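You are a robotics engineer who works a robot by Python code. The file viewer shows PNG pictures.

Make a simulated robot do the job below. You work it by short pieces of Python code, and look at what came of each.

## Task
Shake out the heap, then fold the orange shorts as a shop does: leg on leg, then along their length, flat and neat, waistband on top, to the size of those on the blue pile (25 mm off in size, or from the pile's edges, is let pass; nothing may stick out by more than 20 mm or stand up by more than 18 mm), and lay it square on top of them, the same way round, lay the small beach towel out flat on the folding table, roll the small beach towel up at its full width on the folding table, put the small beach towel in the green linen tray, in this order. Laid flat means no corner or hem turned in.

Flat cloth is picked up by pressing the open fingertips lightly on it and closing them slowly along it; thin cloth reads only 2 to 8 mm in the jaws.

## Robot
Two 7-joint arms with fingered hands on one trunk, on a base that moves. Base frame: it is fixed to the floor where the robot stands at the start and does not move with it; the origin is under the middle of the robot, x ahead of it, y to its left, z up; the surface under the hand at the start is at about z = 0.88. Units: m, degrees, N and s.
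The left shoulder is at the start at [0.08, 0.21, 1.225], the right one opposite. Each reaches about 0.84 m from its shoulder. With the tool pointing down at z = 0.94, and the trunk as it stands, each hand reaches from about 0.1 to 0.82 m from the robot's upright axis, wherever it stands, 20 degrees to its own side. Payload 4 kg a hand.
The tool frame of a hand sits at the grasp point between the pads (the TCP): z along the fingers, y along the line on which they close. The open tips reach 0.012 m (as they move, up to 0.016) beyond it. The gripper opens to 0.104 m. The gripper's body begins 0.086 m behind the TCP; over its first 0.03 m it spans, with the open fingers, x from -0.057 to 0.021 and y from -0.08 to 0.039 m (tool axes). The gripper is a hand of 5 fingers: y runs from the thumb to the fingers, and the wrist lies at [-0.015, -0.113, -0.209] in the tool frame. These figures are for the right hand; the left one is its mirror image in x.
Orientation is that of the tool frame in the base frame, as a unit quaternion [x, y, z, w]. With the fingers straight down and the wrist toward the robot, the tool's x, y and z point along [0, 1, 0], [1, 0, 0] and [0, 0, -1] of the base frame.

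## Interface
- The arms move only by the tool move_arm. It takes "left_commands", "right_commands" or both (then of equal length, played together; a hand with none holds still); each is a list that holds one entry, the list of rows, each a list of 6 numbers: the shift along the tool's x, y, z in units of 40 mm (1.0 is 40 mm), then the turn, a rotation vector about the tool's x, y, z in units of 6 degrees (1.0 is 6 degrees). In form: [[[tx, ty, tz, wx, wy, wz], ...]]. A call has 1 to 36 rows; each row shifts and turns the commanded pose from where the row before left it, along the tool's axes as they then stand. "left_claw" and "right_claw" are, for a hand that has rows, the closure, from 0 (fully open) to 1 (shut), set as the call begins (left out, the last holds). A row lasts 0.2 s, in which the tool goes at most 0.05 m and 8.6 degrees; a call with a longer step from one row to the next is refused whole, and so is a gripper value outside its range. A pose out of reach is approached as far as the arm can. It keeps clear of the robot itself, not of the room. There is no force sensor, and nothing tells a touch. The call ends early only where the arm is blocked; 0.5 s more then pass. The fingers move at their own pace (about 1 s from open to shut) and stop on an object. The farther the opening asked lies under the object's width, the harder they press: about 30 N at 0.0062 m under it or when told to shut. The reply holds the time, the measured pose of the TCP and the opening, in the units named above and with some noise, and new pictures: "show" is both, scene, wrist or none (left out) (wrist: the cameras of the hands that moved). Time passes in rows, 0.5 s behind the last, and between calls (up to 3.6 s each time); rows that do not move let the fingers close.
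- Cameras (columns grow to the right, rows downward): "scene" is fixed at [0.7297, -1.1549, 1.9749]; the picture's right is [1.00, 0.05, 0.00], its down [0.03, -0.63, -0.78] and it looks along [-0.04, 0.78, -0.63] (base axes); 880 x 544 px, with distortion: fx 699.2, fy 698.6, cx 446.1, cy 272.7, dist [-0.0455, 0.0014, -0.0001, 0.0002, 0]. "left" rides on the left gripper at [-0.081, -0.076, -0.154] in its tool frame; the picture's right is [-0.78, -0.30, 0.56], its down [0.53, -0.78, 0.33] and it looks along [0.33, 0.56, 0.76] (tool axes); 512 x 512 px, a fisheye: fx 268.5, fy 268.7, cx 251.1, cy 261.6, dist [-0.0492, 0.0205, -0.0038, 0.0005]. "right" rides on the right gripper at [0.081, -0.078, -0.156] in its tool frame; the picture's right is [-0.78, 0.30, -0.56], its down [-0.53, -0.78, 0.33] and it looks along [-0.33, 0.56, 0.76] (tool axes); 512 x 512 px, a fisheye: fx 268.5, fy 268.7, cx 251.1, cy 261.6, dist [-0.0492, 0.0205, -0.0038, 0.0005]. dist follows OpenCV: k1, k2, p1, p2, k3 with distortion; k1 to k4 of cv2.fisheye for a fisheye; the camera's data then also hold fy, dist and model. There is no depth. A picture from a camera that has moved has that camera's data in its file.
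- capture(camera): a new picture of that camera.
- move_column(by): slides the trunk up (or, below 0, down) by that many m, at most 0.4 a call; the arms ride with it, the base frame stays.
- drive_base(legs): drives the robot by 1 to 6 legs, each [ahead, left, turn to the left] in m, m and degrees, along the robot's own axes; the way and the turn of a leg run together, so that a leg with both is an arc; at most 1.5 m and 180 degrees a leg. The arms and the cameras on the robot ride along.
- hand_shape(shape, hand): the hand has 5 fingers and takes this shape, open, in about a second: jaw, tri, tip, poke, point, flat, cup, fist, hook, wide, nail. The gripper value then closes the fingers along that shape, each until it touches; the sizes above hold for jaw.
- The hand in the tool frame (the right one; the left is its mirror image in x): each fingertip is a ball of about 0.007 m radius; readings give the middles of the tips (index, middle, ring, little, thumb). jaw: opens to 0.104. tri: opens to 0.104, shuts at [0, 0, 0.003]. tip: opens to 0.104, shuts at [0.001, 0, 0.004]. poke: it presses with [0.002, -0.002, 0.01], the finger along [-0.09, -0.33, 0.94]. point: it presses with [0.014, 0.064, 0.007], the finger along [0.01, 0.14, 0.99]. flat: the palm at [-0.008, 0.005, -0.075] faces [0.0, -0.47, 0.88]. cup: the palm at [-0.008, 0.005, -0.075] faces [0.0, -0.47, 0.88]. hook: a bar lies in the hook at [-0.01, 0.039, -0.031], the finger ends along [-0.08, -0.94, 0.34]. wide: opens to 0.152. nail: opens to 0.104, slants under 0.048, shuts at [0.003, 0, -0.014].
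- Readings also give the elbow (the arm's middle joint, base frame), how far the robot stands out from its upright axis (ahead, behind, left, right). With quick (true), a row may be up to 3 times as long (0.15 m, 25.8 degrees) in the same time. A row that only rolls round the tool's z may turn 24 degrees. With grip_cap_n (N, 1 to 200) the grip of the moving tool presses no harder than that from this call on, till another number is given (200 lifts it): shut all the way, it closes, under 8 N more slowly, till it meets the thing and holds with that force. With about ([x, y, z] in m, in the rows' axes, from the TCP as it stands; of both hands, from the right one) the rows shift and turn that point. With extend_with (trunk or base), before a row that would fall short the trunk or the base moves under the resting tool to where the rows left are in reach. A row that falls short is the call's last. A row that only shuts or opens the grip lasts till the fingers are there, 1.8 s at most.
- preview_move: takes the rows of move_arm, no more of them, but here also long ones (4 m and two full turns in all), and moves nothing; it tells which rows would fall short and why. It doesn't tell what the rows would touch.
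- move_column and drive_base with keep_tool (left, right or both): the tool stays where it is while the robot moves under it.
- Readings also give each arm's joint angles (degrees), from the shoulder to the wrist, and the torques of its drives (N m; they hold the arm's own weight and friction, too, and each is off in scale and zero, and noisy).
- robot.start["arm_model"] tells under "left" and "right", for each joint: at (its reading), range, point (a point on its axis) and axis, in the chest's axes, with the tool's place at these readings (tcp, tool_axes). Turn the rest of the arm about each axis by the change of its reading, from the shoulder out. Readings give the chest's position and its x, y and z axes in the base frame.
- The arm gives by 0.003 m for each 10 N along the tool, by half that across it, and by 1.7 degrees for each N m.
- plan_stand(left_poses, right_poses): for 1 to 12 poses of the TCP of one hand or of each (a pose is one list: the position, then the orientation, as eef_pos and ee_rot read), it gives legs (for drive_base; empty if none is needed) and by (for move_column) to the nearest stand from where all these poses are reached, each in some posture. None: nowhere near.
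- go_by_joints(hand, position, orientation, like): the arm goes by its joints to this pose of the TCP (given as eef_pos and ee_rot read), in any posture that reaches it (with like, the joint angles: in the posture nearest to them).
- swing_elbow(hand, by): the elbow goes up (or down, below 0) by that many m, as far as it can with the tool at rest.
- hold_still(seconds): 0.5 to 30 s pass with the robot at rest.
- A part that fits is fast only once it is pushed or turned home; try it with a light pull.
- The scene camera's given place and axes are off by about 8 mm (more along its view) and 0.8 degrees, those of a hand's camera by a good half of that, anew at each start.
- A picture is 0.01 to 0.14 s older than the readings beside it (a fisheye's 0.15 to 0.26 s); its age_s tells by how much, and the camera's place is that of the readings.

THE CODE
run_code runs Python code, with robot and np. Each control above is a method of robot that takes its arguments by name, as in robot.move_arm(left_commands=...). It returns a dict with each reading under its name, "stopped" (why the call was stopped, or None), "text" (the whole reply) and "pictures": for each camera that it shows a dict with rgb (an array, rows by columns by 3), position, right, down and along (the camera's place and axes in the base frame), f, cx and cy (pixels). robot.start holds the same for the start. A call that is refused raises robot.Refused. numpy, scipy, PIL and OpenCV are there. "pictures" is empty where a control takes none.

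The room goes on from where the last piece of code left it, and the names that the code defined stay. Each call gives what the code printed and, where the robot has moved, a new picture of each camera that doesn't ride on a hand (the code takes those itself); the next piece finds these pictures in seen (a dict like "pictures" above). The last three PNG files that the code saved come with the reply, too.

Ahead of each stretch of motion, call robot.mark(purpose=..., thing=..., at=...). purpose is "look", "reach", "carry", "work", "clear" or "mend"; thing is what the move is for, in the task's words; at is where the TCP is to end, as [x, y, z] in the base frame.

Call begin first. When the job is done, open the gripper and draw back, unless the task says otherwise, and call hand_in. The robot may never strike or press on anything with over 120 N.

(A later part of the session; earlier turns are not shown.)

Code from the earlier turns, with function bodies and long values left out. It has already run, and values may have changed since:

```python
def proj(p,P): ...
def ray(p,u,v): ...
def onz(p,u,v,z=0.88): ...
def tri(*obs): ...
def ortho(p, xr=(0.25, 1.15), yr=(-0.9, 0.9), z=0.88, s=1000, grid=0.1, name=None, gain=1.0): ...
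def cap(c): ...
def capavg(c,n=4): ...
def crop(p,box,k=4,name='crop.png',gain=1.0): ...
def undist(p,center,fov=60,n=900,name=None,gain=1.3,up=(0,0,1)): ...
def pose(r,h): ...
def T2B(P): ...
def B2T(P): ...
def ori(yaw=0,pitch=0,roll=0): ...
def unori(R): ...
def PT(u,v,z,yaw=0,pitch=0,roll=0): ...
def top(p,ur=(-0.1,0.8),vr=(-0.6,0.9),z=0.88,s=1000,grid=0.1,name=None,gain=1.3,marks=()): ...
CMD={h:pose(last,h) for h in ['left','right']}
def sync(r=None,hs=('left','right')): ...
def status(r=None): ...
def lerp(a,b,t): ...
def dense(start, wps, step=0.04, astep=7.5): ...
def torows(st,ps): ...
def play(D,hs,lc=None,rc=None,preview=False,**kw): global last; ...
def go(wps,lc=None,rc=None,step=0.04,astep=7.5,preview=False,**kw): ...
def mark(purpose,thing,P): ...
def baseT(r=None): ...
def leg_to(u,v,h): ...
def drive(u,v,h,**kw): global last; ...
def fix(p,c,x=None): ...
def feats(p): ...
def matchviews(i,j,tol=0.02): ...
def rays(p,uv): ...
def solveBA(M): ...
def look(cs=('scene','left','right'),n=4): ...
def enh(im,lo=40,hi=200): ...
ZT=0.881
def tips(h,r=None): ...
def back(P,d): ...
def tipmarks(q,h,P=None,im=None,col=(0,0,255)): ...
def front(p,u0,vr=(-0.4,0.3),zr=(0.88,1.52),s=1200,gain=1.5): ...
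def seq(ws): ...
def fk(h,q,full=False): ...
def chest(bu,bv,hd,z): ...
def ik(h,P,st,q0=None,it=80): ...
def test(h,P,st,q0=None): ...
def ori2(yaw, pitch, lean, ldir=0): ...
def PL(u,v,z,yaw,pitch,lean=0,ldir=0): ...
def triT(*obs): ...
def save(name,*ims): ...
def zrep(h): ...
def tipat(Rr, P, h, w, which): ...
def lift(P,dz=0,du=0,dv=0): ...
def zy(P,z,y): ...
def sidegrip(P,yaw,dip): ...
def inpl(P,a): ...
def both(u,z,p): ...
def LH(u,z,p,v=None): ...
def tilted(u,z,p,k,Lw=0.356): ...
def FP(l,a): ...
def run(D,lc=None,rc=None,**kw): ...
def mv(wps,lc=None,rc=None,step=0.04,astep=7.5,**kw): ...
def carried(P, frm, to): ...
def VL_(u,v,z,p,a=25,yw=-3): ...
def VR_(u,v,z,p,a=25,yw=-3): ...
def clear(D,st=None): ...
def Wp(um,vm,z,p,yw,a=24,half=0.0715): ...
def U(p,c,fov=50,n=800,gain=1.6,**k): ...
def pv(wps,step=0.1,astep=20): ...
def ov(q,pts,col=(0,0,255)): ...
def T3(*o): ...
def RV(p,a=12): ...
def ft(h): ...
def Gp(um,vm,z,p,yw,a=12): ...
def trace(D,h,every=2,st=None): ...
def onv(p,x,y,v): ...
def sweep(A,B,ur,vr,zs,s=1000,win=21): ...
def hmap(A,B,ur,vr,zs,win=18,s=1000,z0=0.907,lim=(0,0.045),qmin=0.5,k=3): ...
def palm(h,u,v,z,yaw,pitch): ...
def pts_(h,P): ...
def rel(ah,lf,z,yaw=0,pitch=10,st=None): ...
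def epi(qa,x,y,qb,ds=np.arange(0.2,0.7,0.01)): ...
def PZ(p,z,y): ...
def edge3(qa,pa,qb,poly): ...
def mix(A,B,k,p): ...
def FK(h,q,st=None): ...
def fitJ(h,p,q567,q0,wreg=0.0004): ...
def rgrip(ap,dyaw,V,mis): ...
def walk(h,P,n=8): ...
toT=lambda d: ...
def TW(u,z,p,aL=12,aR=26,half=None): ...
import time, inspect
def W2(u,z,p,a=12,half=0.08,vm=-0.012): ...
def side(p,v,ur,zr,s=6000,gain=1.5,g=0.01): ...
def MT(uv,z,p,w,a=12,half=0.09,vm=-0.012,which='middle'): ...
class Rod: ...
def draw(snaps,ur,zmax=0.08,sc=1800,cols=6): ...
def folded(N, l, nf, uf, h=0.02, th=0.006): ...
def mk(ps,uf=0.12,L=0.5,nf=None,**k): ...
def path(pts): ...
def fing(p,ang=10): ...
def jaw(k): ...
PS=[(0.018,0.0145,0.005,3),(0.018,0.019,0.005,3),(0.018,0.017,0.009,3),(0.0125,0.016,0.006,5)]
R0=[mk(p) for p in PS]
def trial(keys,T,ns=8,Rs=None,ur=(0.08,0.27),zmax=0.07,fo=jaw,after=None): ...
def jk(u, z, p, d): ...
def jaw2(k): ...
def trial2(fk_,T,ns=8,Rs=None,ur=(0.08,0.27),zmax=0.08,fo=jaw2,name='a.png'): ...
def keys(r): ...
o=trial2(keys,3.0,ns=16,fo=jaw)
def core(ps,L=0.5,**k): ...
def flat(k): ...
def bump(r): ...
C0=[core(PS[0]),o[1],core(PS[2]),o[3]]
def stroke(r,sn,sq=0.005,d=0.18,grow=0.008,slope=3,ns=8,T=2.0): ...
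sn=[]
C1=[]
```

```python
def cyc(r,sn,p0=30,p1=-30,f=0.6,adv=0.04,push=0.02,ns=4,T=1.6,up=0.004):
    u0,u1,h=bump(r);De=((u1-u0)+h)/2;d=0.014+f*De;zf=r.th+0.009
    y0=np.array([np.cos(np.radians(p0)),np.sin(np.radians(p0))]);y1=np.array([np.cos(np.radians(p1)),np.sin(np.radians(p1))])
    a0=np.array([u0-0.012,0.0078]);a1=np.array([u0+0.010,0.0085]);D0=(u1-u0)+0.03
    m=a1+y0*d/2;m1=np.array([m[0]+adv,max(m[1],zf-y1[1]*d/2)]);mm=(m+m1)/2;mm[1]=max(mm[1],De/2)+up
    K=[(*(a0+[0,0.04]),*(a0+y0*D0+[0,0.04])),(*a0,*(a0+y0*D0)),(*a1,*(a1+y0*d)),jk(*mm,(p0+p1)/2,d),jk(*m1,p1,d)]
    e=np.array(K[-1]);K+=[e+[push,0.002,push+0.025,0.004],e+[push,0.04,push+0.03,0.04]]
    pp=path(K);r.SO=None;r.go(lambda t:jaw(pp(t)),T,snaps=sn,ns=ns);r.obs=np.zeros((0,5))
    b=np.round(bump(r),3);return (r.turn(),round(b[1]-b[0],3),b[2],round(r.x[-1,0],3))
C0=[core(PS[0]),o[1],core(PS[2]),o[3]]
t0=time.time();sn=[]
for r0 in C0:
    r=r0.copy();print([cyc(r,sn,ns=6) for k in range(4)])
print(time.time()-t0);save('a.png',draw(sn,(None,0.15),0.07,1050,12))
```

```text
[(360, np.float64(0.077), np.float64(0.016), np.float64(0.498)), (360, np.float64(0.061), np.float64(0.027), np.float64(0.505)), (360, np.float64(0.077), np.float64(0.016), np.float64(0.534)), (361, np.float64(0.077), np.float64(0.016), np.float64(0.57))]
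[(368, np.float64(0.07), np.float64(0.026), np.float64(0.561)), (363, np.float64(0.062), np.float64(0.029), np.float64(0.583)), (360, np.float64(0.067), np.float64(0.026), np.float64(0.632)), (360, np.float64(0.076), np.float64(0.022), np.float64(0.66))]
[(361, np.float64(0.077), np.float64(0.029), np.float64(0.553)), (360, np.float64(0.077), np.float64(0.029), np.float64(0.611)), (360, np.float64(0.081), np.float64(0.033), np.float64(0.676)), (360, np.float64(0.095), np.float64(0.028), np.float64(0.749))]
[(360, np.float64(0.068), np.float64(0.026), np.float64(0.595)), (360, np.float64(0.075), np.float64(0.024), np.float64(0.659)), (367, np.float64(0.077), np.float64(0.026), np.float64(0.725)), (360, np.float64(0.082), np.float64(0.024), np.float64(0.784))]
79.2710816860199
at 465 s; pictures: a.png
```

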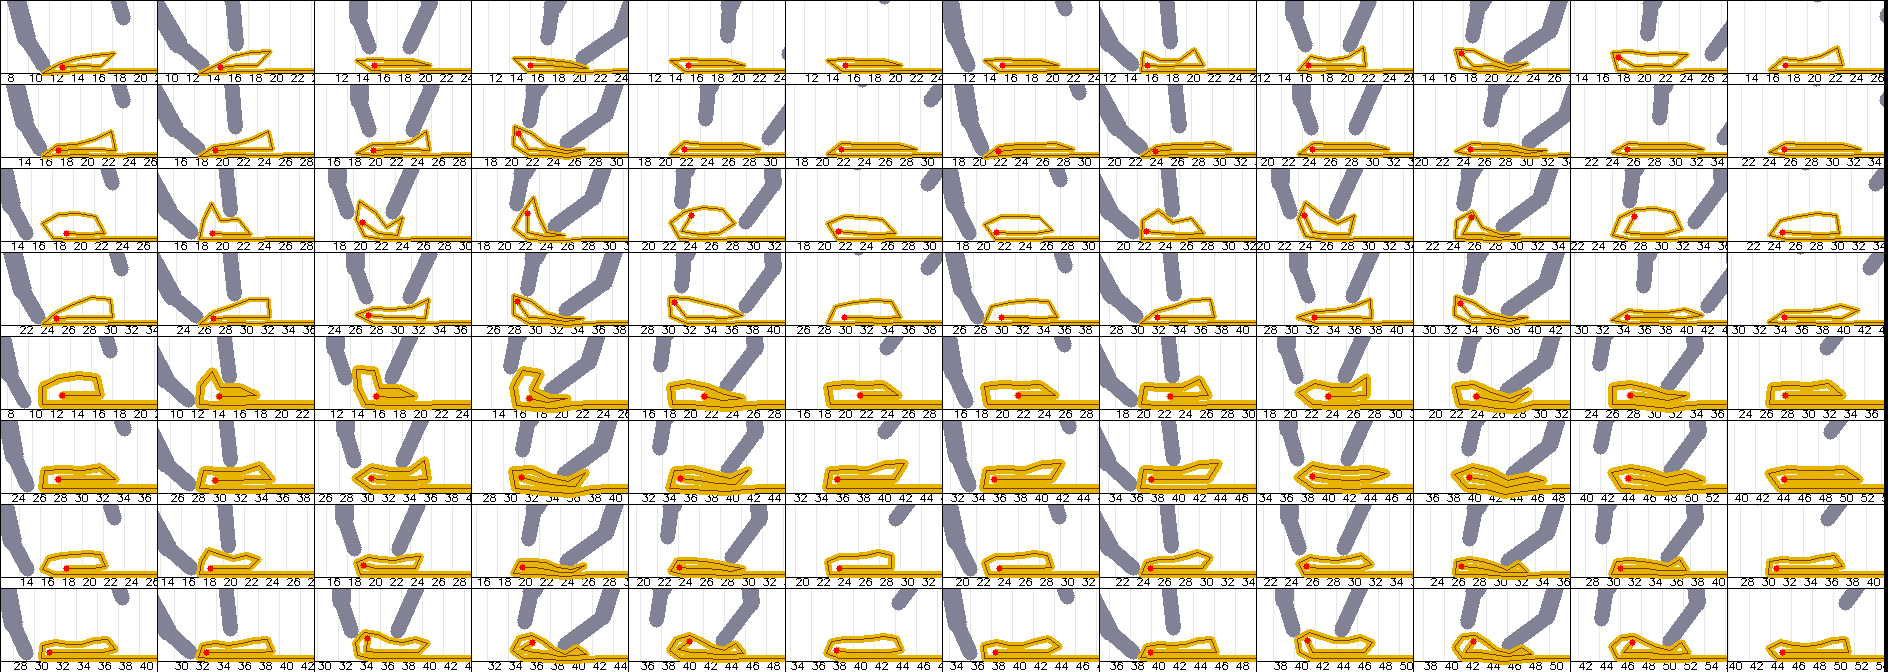

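```python
def spiral(ps,r0,Lr,L=0.5,**k):
    l,c,th,n=ps;N=int(L/l)+1;n=min(N-1,int(round(Lr/l)))
    ph=np.linspace(0,40,20000);rr=r0+th*1.12*ph/2/np.pi;P=np.stack([rr*np.cos(ph),rr*np.sin(ph)],1);x=[P[0]];i=0
    while len(x)<=n:
        i+=np.argmax(np.linalg.norm(P[i:]-x[-1],axis=1)>=l);x.append(P[i])
    x=np.array(x);e=x[-1]-x[-2];a=-np.arctan2(e[1],e[0]);x=x@np.array([[np.cos(a),np.sin(a)],[-np.sin(a),np.cos(a)]])
    x-=x[-1];x[:,1]-=x[:,1].min();x+=[0.15,th/2]
    x=np.vstack([x]+[x[-1]+[l*(i+1),0] for i in range(N-len(x))])
    r=Rod(x,l,c,th,**k);r.go(None,0.7);return r
t0=time.time();sn=[];SP={}
for ip,ps in enumerate(PS):
    for r0 in [0.011,0.015,0.02]:
        for Lr in [0.18,0.5]:
            r=spiral(ps,r0,Lr);SP[ip,r0,Lr]=r;sn.append((r.x.copy(),r.obs,r.th));b=np.round(bump(r),3);print(ip,r0,Lr,r.turn(),round(b[1]-b[0],3),b[2])
print(time.time()-t0);save('a.png',draw(sn,(None,0.15),0.08,2000,6))
```

```text
0 0.011 0.18 567 0.048 0.028
0 0.011 0.5 1301 0.072 0.049
0 0.015 0.18 360 0.059 0.027
0 0.015 0.5 1090 0.076 0.05
0 0.02 0.18 360 0.076 0.015
0 0.02 0.5 981 0.083 0.045
1 0.011 0.18 363 0.049 0.029
1 0.011 0.5 1242 0.074 0.046
1 0.015 0.18 361 0.052 0.025
1 0.015 0.5 1094 0.074 0.052
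1 0.02 0.18 361 0.069 0.027
1 0.02 0.5 950 0.083 0.048
2 0.011 0.18 361 0.058 0.03
2 0.011 0.5 1077 0.093 0.066
2 0.015 0.18 360 0.062 0.035
2 0.015 0.5 925 0.096 0.061
2 0.02 0.18 361 0.077 0.029
2 0.02 0.5 884 0.112 0.053
3 0.011 0.18 420 0.052 0.033
3 0.011 0.5 1263 0.083 0.047
3 0.015 0.18 360 0.059 0.026
3 0.015 0.5 1076 0.089 0.041
3 0.02 0.18 360 0.075 0.025
3 0.02 0.5 912 0.1 0.037
34.402493476867676
at 465 s; pictures: a.png
```

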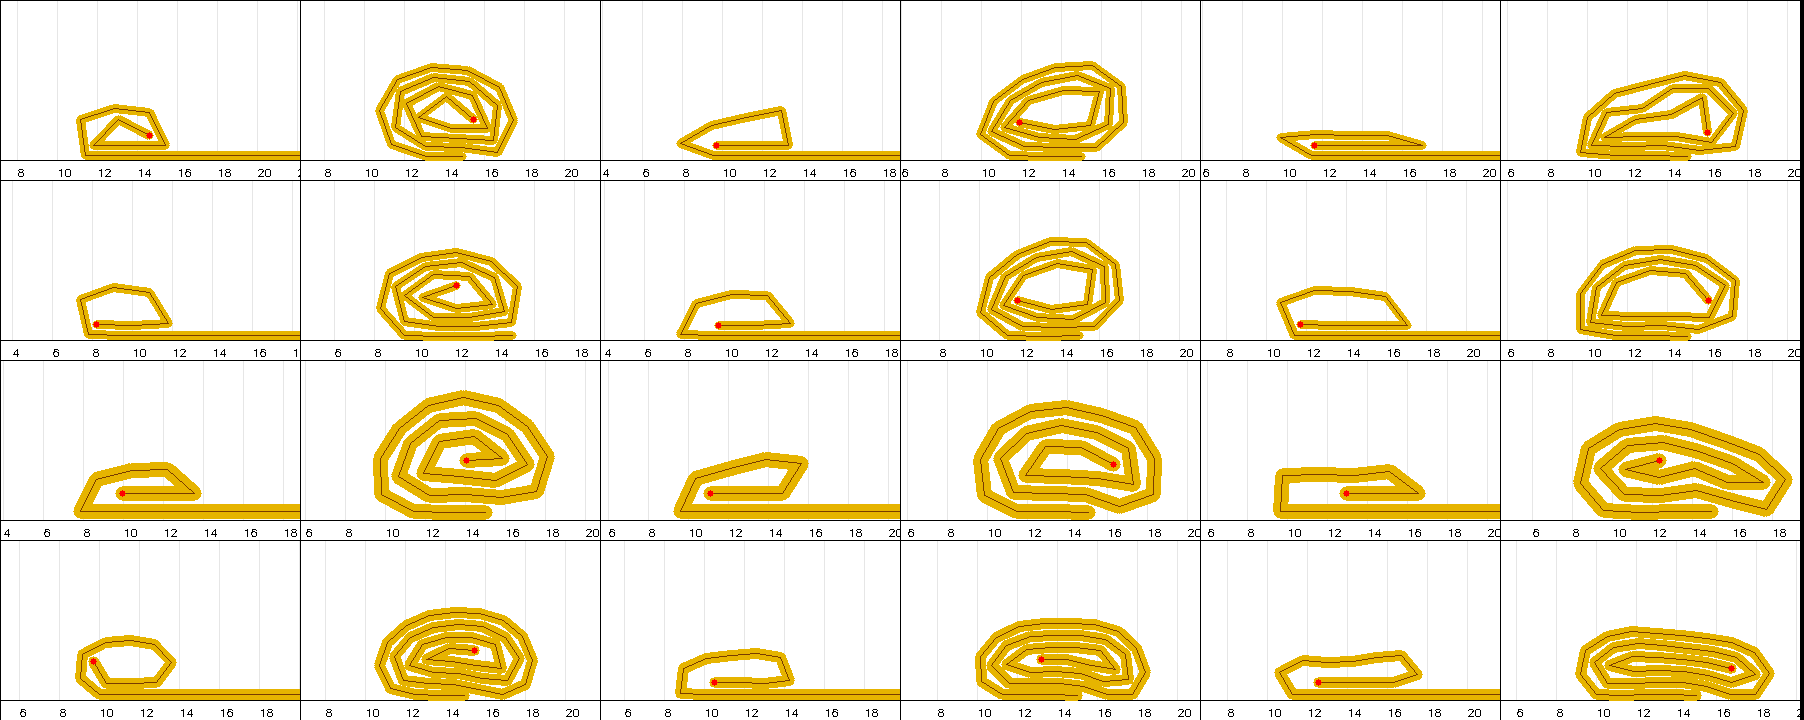

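```python
class BR:
    def __init__(s,X,l,c,th,mc,mh,mt=0.39,dt=4e-4):
        s.x=np.array(X,complex);s.B,s.N=s.x.shape;s.v=np.zeros_like(s.x);s.l=l;s.dt=dt
        A=lambda a:np.broadcast_to(np.array(a,float),(s.B,)).copy()
        s.c,s.th,s.mc,s.mh,s.mt=A(c),A(th),A(mc),A(mh),A(mt);s.kb=(9.81*s.c**3/l/l)[:,None]
        s.m=np.ones(s.N);s.m[[0,-1]]=0.6;s.st=np.zeros((s.B,s.N));s.SC=np.zeros((s.B,s.N,s.N-1))
        i,j=np.meshgrid(np.arange(s.N),np.arange(s.N-1),indexing='ij');s.ok=(i<j-1)|(i>j+2);s.SO=None
    def sub(s,idx):
        r=BR(s.x[idx],s.l,s.c[idx],s.th[idx],s.mc[idx],s.mh[idx],s.mt[idx],s.dt);r.st=s.st[idx].copy();r.SC=s.SC[idx].copy();return r
    def go(s,fo,T,snaps=None,ns=1,K=10):
        B,N,dt=s.B,s.N,s.dt;n=int(T/dt/K);x,v=s.x,s.v;xf,vf=x.reshape(-1),v.reshape(-1);kc=1.6e5;th=s.th[:,None];mt=s.mt[:,None]
        if fo: A0,B0,Rr=fo(0);SO=np.zeros((B,N-1,A0.shape[1],4))
        fr=np.array([0,0.25,0.5,0.75])
        for k in range(n):
            mid=(x[:,1:]+x[:,:-1])/2;b,i,j=np.nonzero((np.abs(x[:,:,None]-mid[:,None,:])<s.l/2+th[:,:,None]+0.002)&s.ok);I=b*N+i;J=b*N+j;sp=s.SC[b,i,j];thc=s.th[b];mc=s.mc[b]
            if fo:
                A1,B1,Rr=fo((k+1)/n);P=x[:,:-1,None]+(x[:,1:]-x[:,:-1])[:,:,None]*fr;E=B0-A0
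                r=P[:,:,None,:]-A0[:,None,:,None];Ee=E[:,None,:,None];t=np.clip((r*Ee.conj()).real/(np.abs(Ee)**2+1e-12),0,1)
                ob,oj,ok_,of=np.nonzero(np.abs(r-t*Ee)<Rr[None,None,:,None]+th[:,:,None,None]/2+0.002);OJ=ob*N+oj;f_=fr[of];so=SO[ob,oj,ok_,of]
                a0=A0[ob,ok_];e0=E[ob,ok_];va=(A1-A0)[ob,ok_]/(K*dt);ve=((B1-A1)-E)[ob,ok_]/(K*dt);ro=Rr[ok_]+s.th[ob]/2;mh=s.mh[ob]
            for q in range(K):
                F=-9.81j*s.m-5*v*s.m;e=x[:,1:]-x[:,:-1];ln=np.abs(e);t=e/ln;dv=(v[:,1:]-v[:,:-1])*t.conj()
                om=dv.imag/ln;M=s.kb*(np.angle(t[:,1:]*t[:,:-1].conj())+0.02*(om[:,1:]-om[:,:-1]));Ms=np.zeros((B,N-1));Ms[:,1:]+=M;Ms[:,:-1]-=M
                f=(4e5*(ln-s.l)+120*dv.real+1j*Ms/ln)*t;F[:,:-1]+=f;F[:,1:]-=f
                pen=th/2-x.imag;fn=np.maximum(0,kc*pen-120*v.imag)*(pen>0);lm=mt*fn;s.st=np.clip(s.st+v.real*dt,-lm/8e4,lm/8e4);F+=1j*fn-np.clip(8e4*s.st+60*v.real,-lm,lm)
                e=xf[J+1]-xf[J];r=xf[I]-xf[J];bb=np.clip((r*e.conj()).real/s.l**2,0,1);r-=bb*e;d=np.abs(r)+1e-9;nn=r/d
                rv=(vf[I]-vf[J]*(1-bb)-vf[J+1]*bb)*nn.conj();pen=thc-d;fn=np.maximum(0,0.6*kc*pen-35*rv.real)*(pen>0);lm=mc*fn
                sp=np.clip(sp+rv.imag*dt,-lm/4e4,lm/4e4);f=(fn-1j*np.clip(4e4*sp+25*rv.imag,-lm,lm))*nn
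                ids=[I,J,J+1];fs=[f,-f*(1-bb),-f*bb]
                if fo and len(ob):
                    ee=e0+ve*q*dt;r=xf[OJ]*(1-f_)+xf[OJ+1]*f_-a0-va*q*dt;bb=np.clip((r*ee.conj()).real/(np.abs(ee)**2+1e-12),0,1);r-=bb*ee;d=np.abs(r)+1e-9;nn=r/d
                    rv=(vf[OJ]*(1-f_)+vf[OJ+1]*f_-va-ve*bb)*nn.conj();pen=ro-d;fn=np.maximum(0,0.35*kc*pen-25*rv.real)*(pen>0);lm=mh*fn
                    so=np.clip(so+rv.imag*dt,-lm/4e4,lm/4e4);f=(fn-1j*np.clip(4e4*so+15*rv.imag,-lm,lm))*nn;ids+=[OJ,OJ+1];fs+=[f*(1-f_),f*f_]
                ids=np.concatenate(ids);fs=np.concatenate(fs);F+=(np.bincount(ids,fs.real,B*N)+1j*np.bincount(ids,fs.imag,B*N)).reshape(B,N)
                v+=F/s.m*dt;x+=v*dt
            s.SC[:]=0;s.SC[b,i,j]=sp
            if fo: SO[:]=0;SO[ob,oj,ok_,of]=so;A0,B0=A1,B1
            if snaps is not None and int((k+1)/n*ns+1e-9)>int(k/n*ns+1e-9): snaps.append((x.copy(),(A0.copy(),B0.copy(),Rr) if fo else None))
        return s
    def stats(s):
        x=s.x;m=x.imag>s.th[:,None]*1.1;m[:,0]=True;u0=np.where(m,x.real,9).min(1)-s.th/2;u1=np.where(m,x.real,-9).max(1)+s.th/2;h=x.imag.max(1)+s.th/2
        cen=(u0+u1)/2+1j*h*0.55;w=np.angle((x[:,1:]-cen[:,None])/(x[:,:-1]-cen[:,None])).sum(1)
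        e=np.diff(x,axis=1);a=np.angle(e[:,1:]/e[:,:-1]);return dict(u0=u0,u1=u1,W=u1-u0,h=h,wind=np.degrees(w),turn=np.degrees(a.sum(1)),rev=np.degrees(np.maximum(0,-a-0.3).sum(1)),rest=x[:,-1].real-u0,far=x[:,-1].real)
def bdraw(s,snaps,idx,ur=(None,0.15),zmax=0.08,sc=1050,cols=None):
    out=[]
    for b in idx:
        for x,o in snaps:
            out.append((np.stack([x[b].real,x[b].imag],1),np.stack([o[0][b].real,o[0][b].imag,o[1][b].real,o[1][b].imag,o[2]],1) if o else np.zeros((0,5)),s.th[b]))
    return draw(out,ur,zmax,sc,cols or len(snaps))
def bjaw(a,b):
    d=np.abs(b-a);y=(b-a)/d;m=(a+b)/2;f=np.clip((0.059-d/2)/0.052,0,1);af=np.radians(8+22*f);at=np.radians(-10+40*f)
    b2=b+0.045*y*(np.sin(af)+1j*np.cos(af));a2=a+0.03*y*(-np.sin(at)+1j*np.cos(at))
    return np.stack([b,b2,a,a2],1),np.stack([b2,m+y*(0.03+0.085j),a2,m+y*(-0.03+0.085j)],1),np.array([0.007,0.008,0.007,0.009])
def bpath(KT,KF,fo=bjaw):
    n=len(KT)-1
    def f(t):
        i=min(n-1,int(t*n));u=t*n-i;return fo(KT[i]*(1-u)+KT[i+1]*u,KF[i]*(1-u)+KF[i+1]*u)
    return f
rng=np.random.default_rng(0);XS=[];PP=[]
def spiral0(l,th,r0,Lr,L=0.5):
    N=int(L/l)+1;n=min(N-1,int(round(Lr/l)))
    ph=np.linspace(0,40,20000);P=(r0+th*1.12*ph/2/np.pi)*np.exp(1j*ph);x=[P[0]];i=0
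    while len(x)<=n:
        i+=np.argmax(np.abs(P[i:]-x[-1])>=l);x.append(P[i])
    x=np.array(x);e=x[-1]-x[-2];x=x/(e/abs(e));x-=x[-1];x-=1j*x.imag.min();x+=0.15+1j*th/2
    return np.r_[x,x[-1]+l*np.arange(1,N-len(x)+1)]
for k in range(48):
    c=rng.uniform(0.0145,0.02);th=rng.uniform(0.005,0.009);XS.append(spiral0(0.018,th,rng.uniform(0.015,0.021),[0.2,0.2,0.27,0.34,0.4,0.22][k%6]));PP.append((c,th,rng.uniform(0.45,0.9),rng.uniform(0.7,1.2)))
PP=np.array(PP);t0=time.time();B0=BR(XS,0.018,*PP.T);sn=[];B0.go(None,1.0,sn);print(time.time()-t0)
st=B0.stats();print({k:np.round(v[:12],3).tolist() for k,v in st.items()})
save('a.png',bdraw(B0,sn,range(48),cols=12))
```

```text
2.821633815765381
{'u0': [0.108, 0.097, 0.092, 0.081, 0.092, 0.098, 0.069, 0.094, 0.092, 0.09, 0.079, 0.094], 'u1': [0.164, 0.168, 0.167, 0.174, 0.176, 0.178, 0.13, 0.169, 0.169, 0.172, 0.172, 0.172], 'W': [0.056, 0.07, 0.076, 0.093, 0.083, 0.08, 0.061, 0.076, 0.077, 0.083, 0.092, 0.078], 'h': [0.036, 0.031, 0.03, 0.044, 0.041, 0.032, 0.034, 0.025, 0.03, 0.037, 0.037, 0.037], 'wind': [696.579, 522.32, 728.198, 366.807, 513.937, 528.938, 491.273, 528.336, 359.692, 844.803, 873.588, 564.732], 'turn': [540.761, 359.983, 552.592, 719.38, 875.009, 359.247, 360.699, 360.053, 540.291, 720.916, 720.392, 473.169], 'rev': [0.0, 0.0, 0.0, 13.386, 65.001, 0.0, 0.0, 0.0, 0.0, 0.0, 0.0, 0.0], 'rest': [0.33, 0.341, 0.274, 0.213, 0.148, 0.322, 0.369, 0.344, 0.274, 0.204, 0.161, 0.326], 'far': [0.438, 0.438, 0.366, 0.294, 0.24, 0.42, 0.438, 0.438, 0.366, 0.294, 0.24, 0.42]}
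at 465 s; pictures: a.png
```

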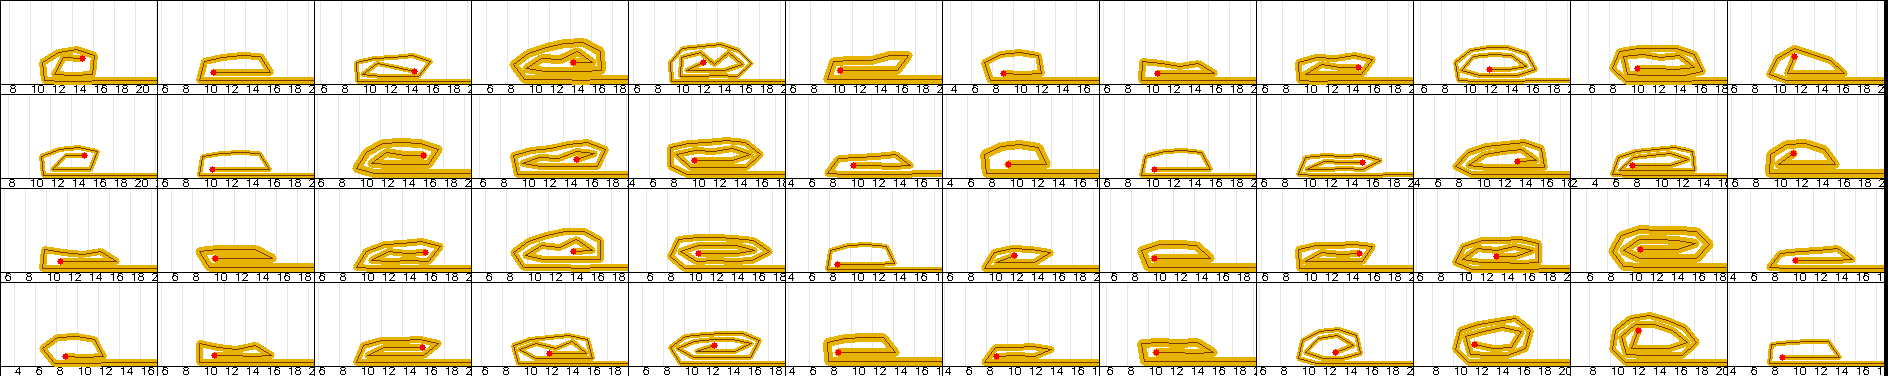

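```python
def keys_of(p,st,noise=0,rg=rng,pmin=-35):
    # p: (B,16): per key thumb a,z (in W), finger b (in W), finger z (in 5 cm)
    B=len(p);u0=st['u0']+rg.normal(0,noise,B);W=np.clip(st['W']+rg.normal(0,noise,B),0.045,0.1);dz=rg.normal(0,noise/4,B)
    KT=[u0-0.012+0.0078j];KF=[u0+W+0.012+1j*(np.maximum(0.0165,p[:,3]*0.05)+dz)]
    for k in range(4):
        a=u0+p[:,4*k]*W+1j*np.maximum(0.0078,p[:,4*k+1]*W+dz);b=u0+p[:,4*k+2]*W+1j*(np.maximum(0.0165,p[:,4*k+3]*0.05)+dz)
        d=b-a;an=np.clip(np.angle(d),np.radians(pmin),0.8);b=a+np.clip(np.abs(d),0.04,0.118)*np.exp(1j*an);b=b.real+1j*np.maximum(b.imag,0.016)
        KT.append(a);KF.append(b)
    KT.append(KT[-1]+0.05j);KF.append(KF[-1]+0.05j);KT.append(KT[-1]+0.02j);KF.append(KF[-1]+0.02j);return KT,KF
def evalp(P,Bs,idx,noise=0.003,sn=None,T=1.8):
    n=len(idx);r=Bs.sub(np.tile(idx,len(P)));st=r.stats();KT,KF=keys_of(np.repeat(P,n,0),st,noise)
    r.go(bpath(KT,KF),T,sn,12 if sn is not None else 1);s2=r.stats()
    dr=st['rest']-s2['rest'];dW=s2['W']-st['W'];g=np.clip(s2['turn']-st['turn'],-200,200)/180
    sc=0.5*g+0.5*np.clip(dr/st['W'],-1,1.2)-25*np.maximum(0,dW-0.004)-4*np.abs(s2['far']-st['far'])-np.maximum(0,s2['rev']-st['rev'])/300
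    return np.nan_to_num(sc,nan=-2).reshape(len(P),n),r,st,s2
mu=np.array([0.2,0.13,0.95,0.3, 0.45,0.4,1.05,0.3, 0.9,0.62,1.65,0.35, 1.3,0.6,2.3,0.6]);sg=np.array([0.12,0.06,0.15,0.12, 0.15,0.12,0.2,0.12, 0.2,0.13,0.25,0.15, 0.2,0.13,0.3,0.2])
def cem(mu,sg,its,npop=20,ns=10,Bs=None):
    for it in range(its):
        P=mu+sg*rng.normal(size=(npop,len(mu)));P[0]=mu;idx=rng.choice(Bs.B,ns,replace=False);sc=evalp(P,Bs,idx)[0].mean(1);o=np.argsort(-sc)[:5]
        mu=0.3*mu+0.7*P[o].mean(0);sg=0.75*sg+0.25*P[o].std(0);print(it,sc[0].round(2),sc[o].round(2))
    return mu,sg
t0=time.time();mu,sg=cem(mu,sg,4,Bs=B0);print(time.time()-t0,mu.round(2).reshape(4,4))
sn=[];sc,r,s1,s2=evalp(mu[None],B0,np.arange(12),sn=sn);print(sc.round(2),(s2['turn']-s1['turn']).round())
save('a.png',bdraw(r,sn,range(12)))
```

```text
0 -0.06 [0.34 0.29 0.23 0.19 0.19]
1 0.46 [0.47 0.46 0.46 0.42 0.41]
2 0.23 [0.52 0.5  0.48 0.44 0.41]
3 0.43 [0.48 0.45 0.43 0.4  0.38]
74.1414966583252 [[0.09 0.12 0.86 0.35]
 [0.47 0.41 1.03 0.32]
 [0.83 0.5  1.71 0.35]
 [1.34 0.63 2.68 0.51]]
[[-0.04  0.    0.69  0.27  0.43  0.29  0.07  0.7   0.68  0.1   0.49  0.53]] [  2.   0. 169. 135. 168. 152.  -1. 183. 181.  -1. 119.  96.]
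at 465 s; pictures: a.png
```

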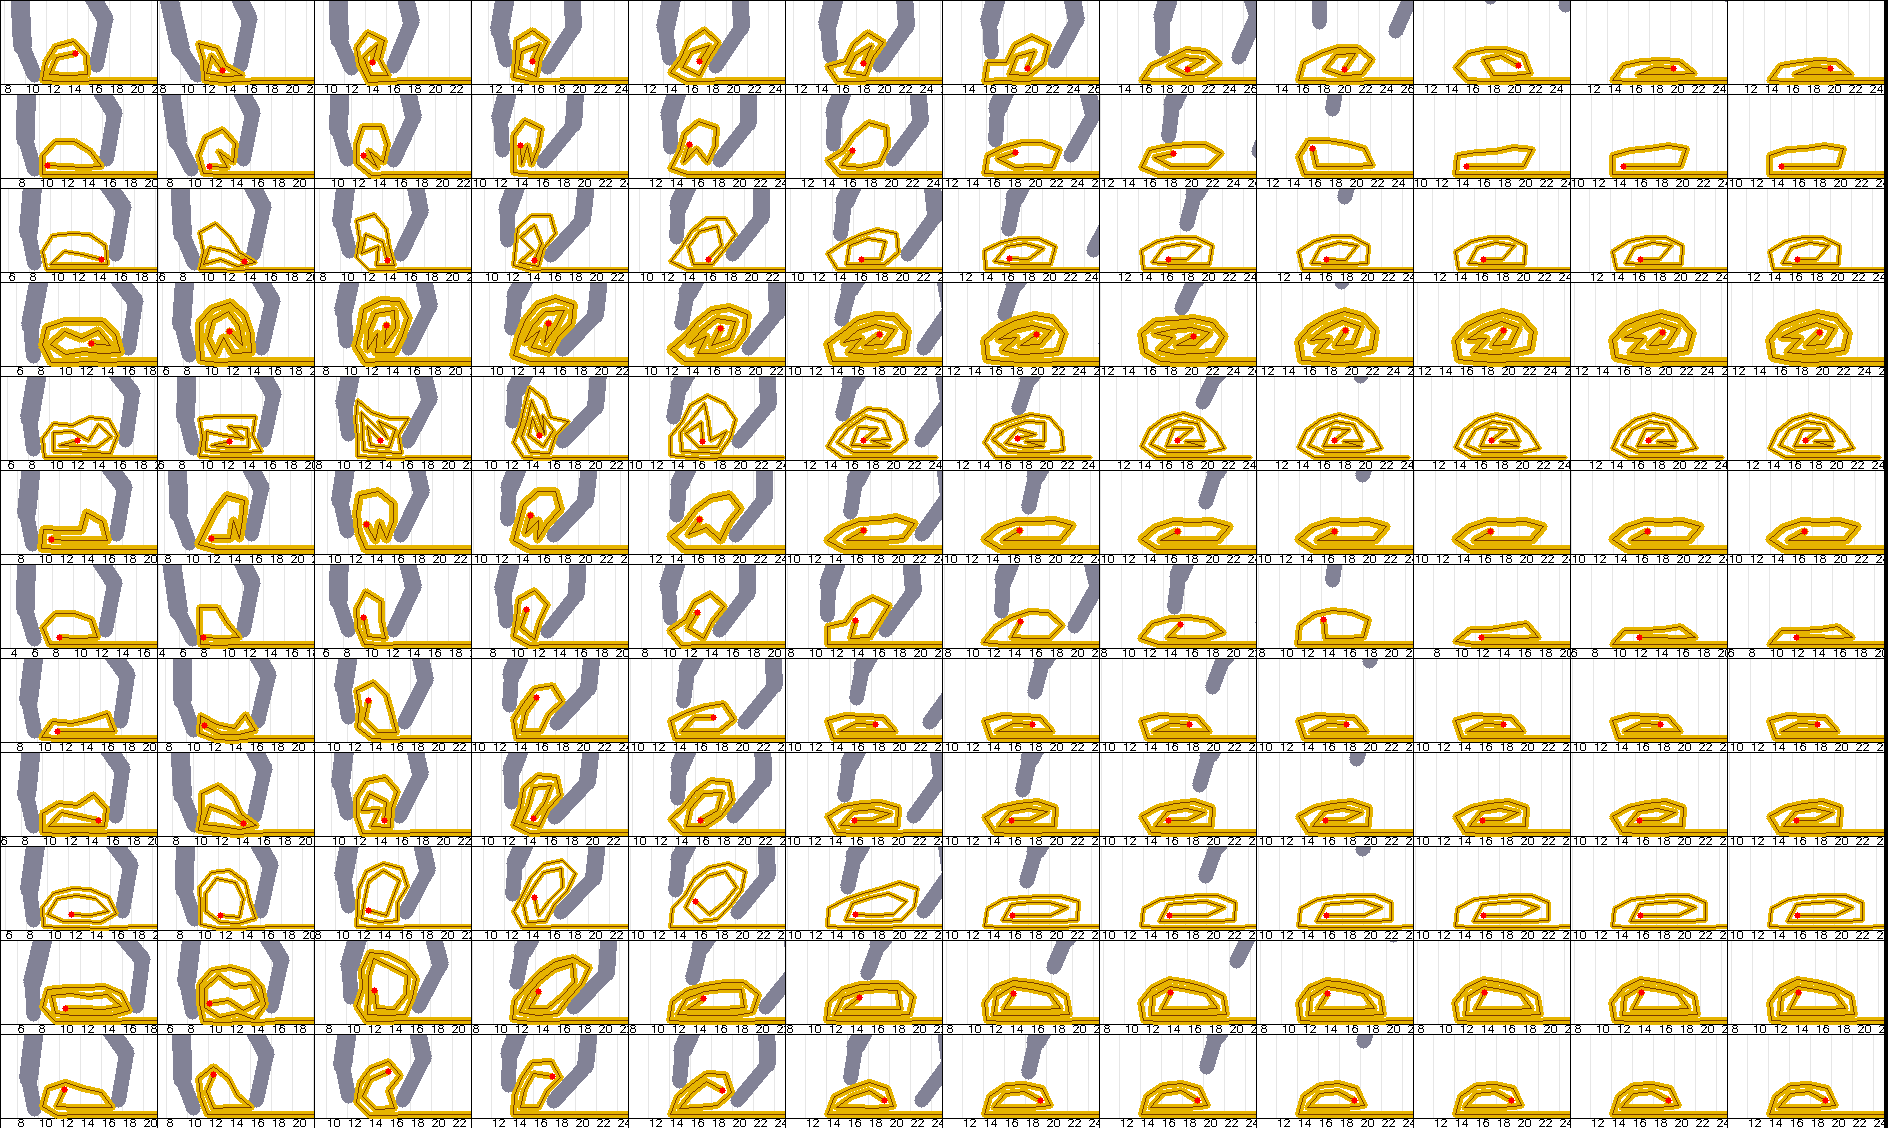

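```python
def keys_of(p,st,noise=0,rg=rng,pmin=-35):
    # p: finger start z, then per key: middle u, z (in W), pitch (in 50 deg), gap (in mean diameters)
    B=len(p);u0=st['u0']+rg.normal(0,noise,B);W=np.clip(st['W']+rg.normal(0,noise,B),0.045,0.1);dz=rg.normal(0,noise/4,B);De=np.sqrt(W*st['h'])
    KT=[u0-0.012+0.0078j];KF=[u0+W+0.012+1j*(np.maximum(0.0165,p[:,0]*0.05)+dz)]
    for k in range((p.shape[1]-1)//4):
        q=p[:,1+4*k:5+4*k];m=u0+q[:,0]*W+1j*(q[:,1]*W+dz);d=np.clip(0.014+q[:,3]*De,0.03,0.118)*np.exp(1j*np.radians(np.clip(q[:,2]*50,pmin,45)))
        a=m-d/2;b=m+d/2;up=np.maximum(0,np.maximum(0.0078-a.imag,0.016-b.imag))*1j;KT.append(a+up);KF.append(b+up)
    KT.append(KT[-1]+0.05j);KF.append(KF[-1]+0.05j);KT.append(KT[-1]+0.02j);KF.append(KF[-1]+0.02j);return KT,KF
mu2=np.array([0.6, 0.35,0.2,0.5,0.5, 0.65,0.5,-0.1,0.5, 1.2,0.45,-0.6,0.5, 1.6,0.4,-0.3,1.6]);sg2=np.array([0.2, 0.12,0.06,0.2,0.12, 0.2,0.15,0.25,0.12, 0.25,0.12,0.15,0.12, 0.25,0.12,0.2,0.3])
t0=time.time();mu2,sg2=cem(mu2,sg2,8,Bs=B0);print(time.time()-t0,mu2[0].round(2),mu2[1:].round(2).reshape(4,4))
sn=[];sc,r,s1,s2=evalp(mu2[None],B0,np.arange(12),sn=sn);print(sc.round(2),(s2['turn']-s1['turn']).round())
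save('a.png',bdraw(r,sn,range(12)))
```

```text
0 0.44 [0.46 0.45 0.44 0.44 0.36]
1 0.45 [0.45 0.45 0.4  0.36 0.29]
2 0.57 [0.58 0.57 0.57 0.54 0.54]
3 0.31 [0.66 0.53 0.4  0.38 0.37]
4 0.57 [0.57 0.54 0.49 0.47 0.4 ]
5 0.55 [0.6  0.58 0.55 0.53 0.49]
6 0.63 [0.69 0.63 0.62 0.5  0.48]
7 0.31 [0.62 0.62 0.57 0.56 0.55]
166.84529185295105 0.73 [[ 0.27  0.15  0.37  0.46]
 [ 0.67  0.58  0.2   0.41]
 [ 1.15  0.34 -0.63  0.48]
 [ 1.82  0.43 -0.52  1.68]]
[[0.11 0.61 0.73 0.59 0.25 0.49 0.1  0.   0.64 0.82 0.74 0.11]] [ 30. 178. 168. 155.  -3. 180.  -0.  -0. 181. 184. 181.  67.]
at 465 s; pictures: a.png
```

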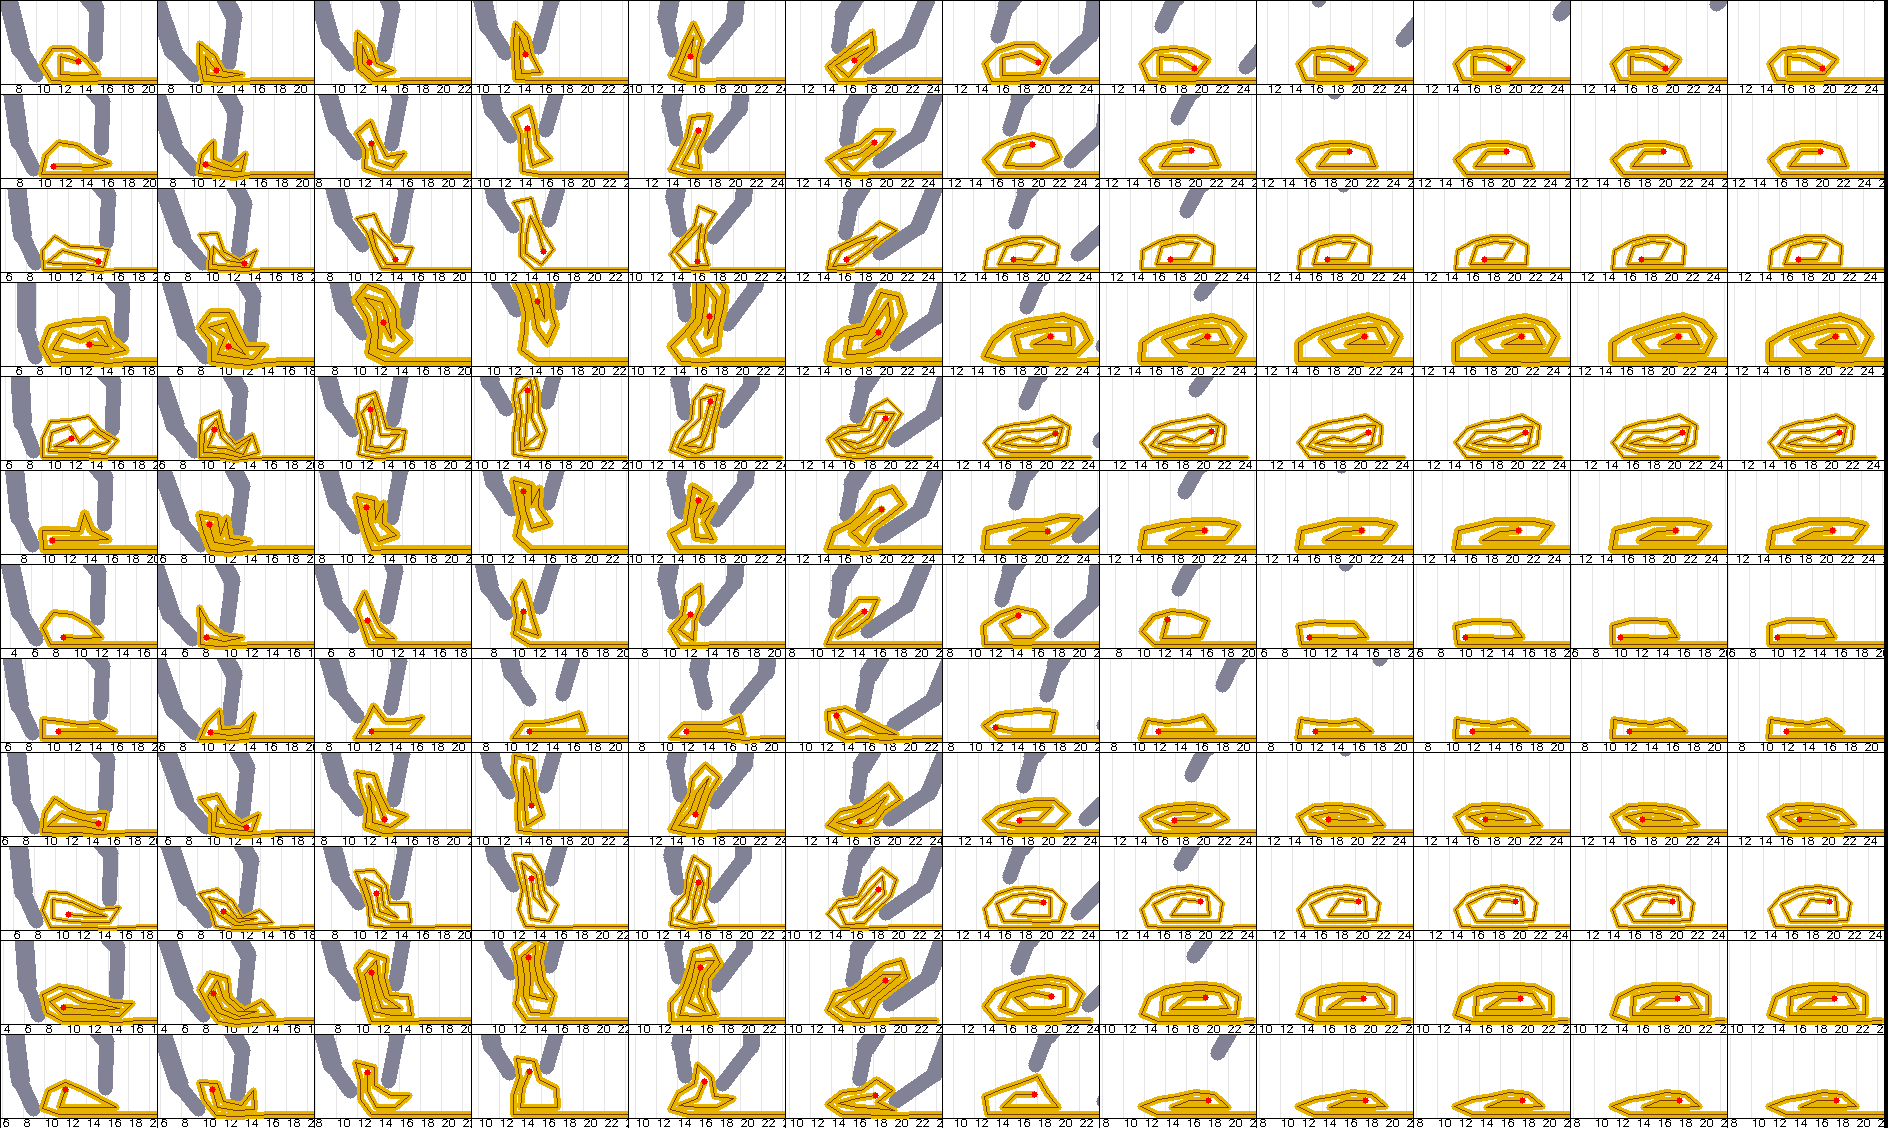

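```python
wa=MT(0.197,0.8955,-4,0.088,half=0.086,vm=-0.008)
mark('mend','small beach towel',wa[1])
mv([(lift(CMD['left'],0.012),lift(CMD['right'],0.012),0.012),(lift(CMD['left'],0.035,-0.02),lift(CMD['right'],0.035,-0.02),0.03)])
drive(-0.48,-0.006,0)
status()
wh=MT(0.205,0.915,-4,0.088,half=0.086,vm=-0.008)
mv([(*wh,0.035),(*wa,0.012)])
status();print(tips('left').round(4),tips('right').round(4))
S,L,R=look()
t=top(S,(-0.06,0.60),(-0.22,0.22),0.886,1400,0.05,gain=1.4)
save('c.png',t)
save('b.png',U(L,(0.14,0.0,0.89),fov=80,n=800,gain=1.3),U(R,(0.14,0.0,0.89),fov=80,n=800,gain=1.3))
```

```text
left T [0.2229 0.0638 0.9346] ypr [  0.2  -4.1 -12. ] err mm [0. 0. 0.] ang 0.0 w 0.0862 J [13, 70, -77, 44, 58, -50, 38] elb [-0.13  0.29  1.17]
right T [ 0.2248 -0.0947  0.9389] ypr [-0.1 -4.3 12.1] err mm [0. 0. 0.] ang 0.0 w 0.0878 J [10, 61, -47, 44, 37, -59, 26] elb [-0.15 -0.27  1.12]
base T [-0.483 -0.004] 0.0 chest z 1.2737 t 469.3 stopped None
left T [0.1453 0.0699 0.9054] ypr [  0.2  -4.  -12. ] err mm [-1.3  1.8  0.2] ang 0.2 w 0.0862 J [26, 62, -83, 68, 45, -54, 52] elb [-0.17  0.34  1.13]
right T [ 0.1467 -0.0838  0.9047] ypr [-0.1 -4.1 12. ] err mm [ 0.2  0.3 -0.5] ang 0.2 w 0.0878 J [18, 46, -51, 68, 27, -64, 34] elb [-0.21 -0.29  1.06]
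base T [-0.483 -0.004] 0.0 chest z 1.2732 t 470.7 stopped None
[[0.1954 0.0628 0.899 ]
 [0.1968 0.08   0.8955]
 [0.1963 0.0954 0.8965]
 [0.1961 0.1157 0.9088]
 [0.0932 0.0699 0.9064]] [[ 0.198  -0.0778  0.8983]
 [ 0.1978 -0.0937  0.8965]
 [ 0.1973 -0.1112  0.8949]
 [ 0.1995 -0.1292  0.909 ]
 [ 0.0943 -0.083   0.9055]]
at 471 s; pictures: scene, c.png, b.png
```

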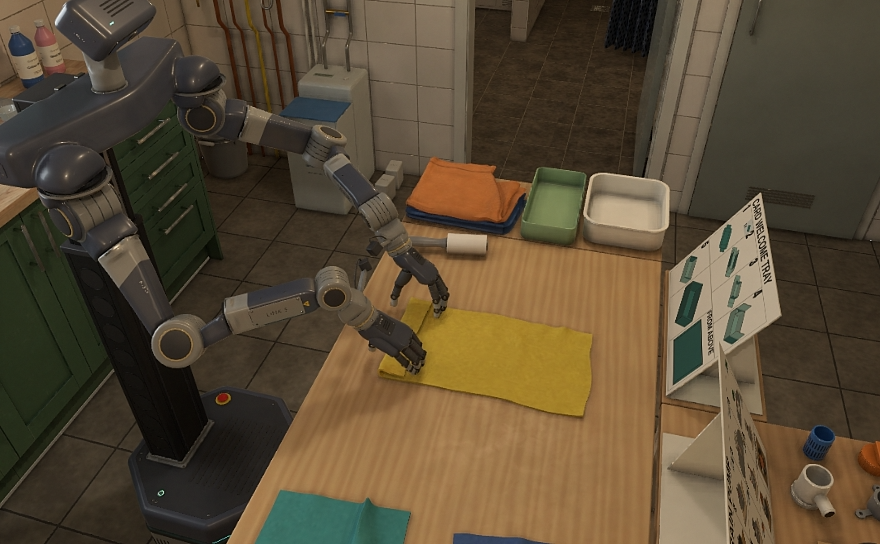

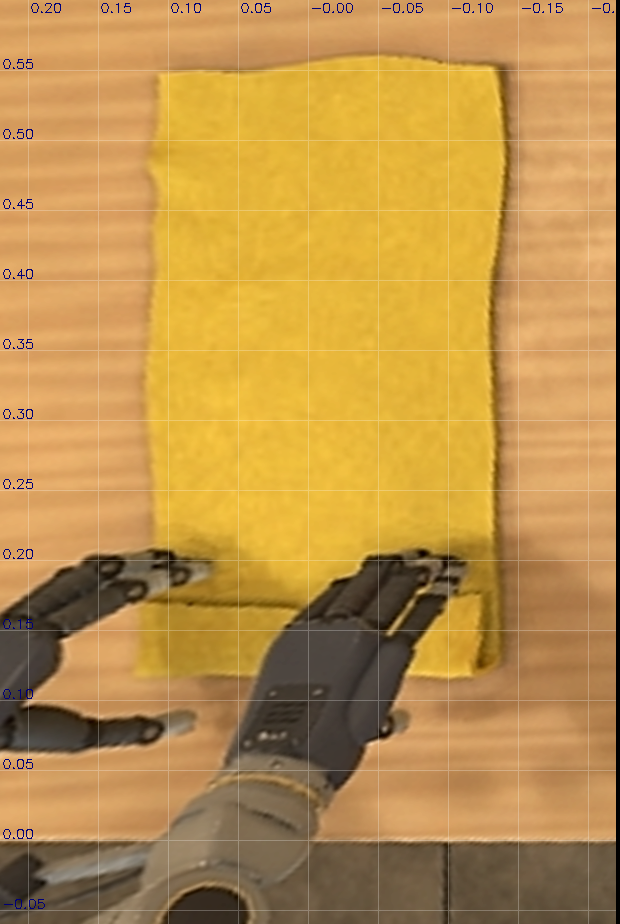

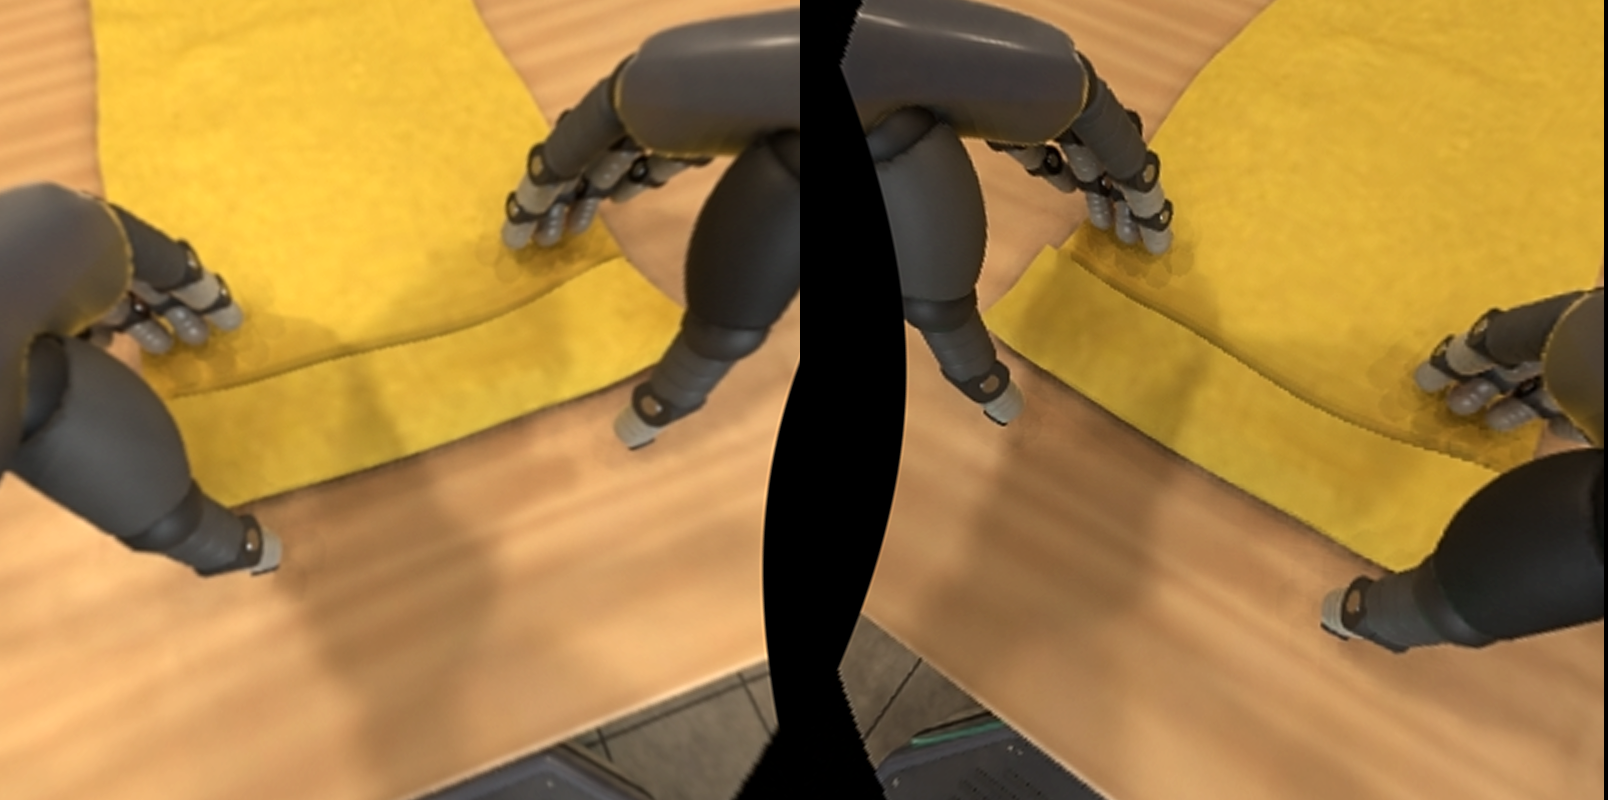

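```python
S,L,R=look(n=10)
im,Z,Q=hmap(L,R,(0.06,0.26),(-0.07,0.06),np.arange(0.872,0.92,0.001),win=14,z0=0.881,lim=(0,0.03),k=4)
save('a.png',im,top(L,(0.06,0.26),(-0.1,0.1),0.892,4000,0.02,gain=1.4))
for u in np.arange(0.08,0.25,0.008):
    i=int((0.26-u)*1000);print(round(u,3),np.round(np.median(Z[i,40:90])-ZT,4),Q[i,40:90].mean().round(2))
```

```text
0.08 0.0 0.77
0.088 -0.0085 0.88
0.096 -0.009 0.88
0.104 0.039 0.9
0.112 0.038 0.87
0.12 0.026 0.79
0.128 0.006 0.81
0.136 -0.001 0.77
0.144 0.039 0.91
0.152 0.039 0.94
0.16 0.033 0.87
0.168 0.02 0.73
0.176 0.008 0.61
0.184 0.001 0.61
0.192 -0.005 0.7
0.2 -0.009 0.71
0.208 -0.009 0.67
0.216 -0.004 0.7
0.224 -0.005 0.74
0.232 -0.009 0.74
0.24 -0.001 0.64
0.248 -0.003 0.69
at 471 s; pictures: a.png
```

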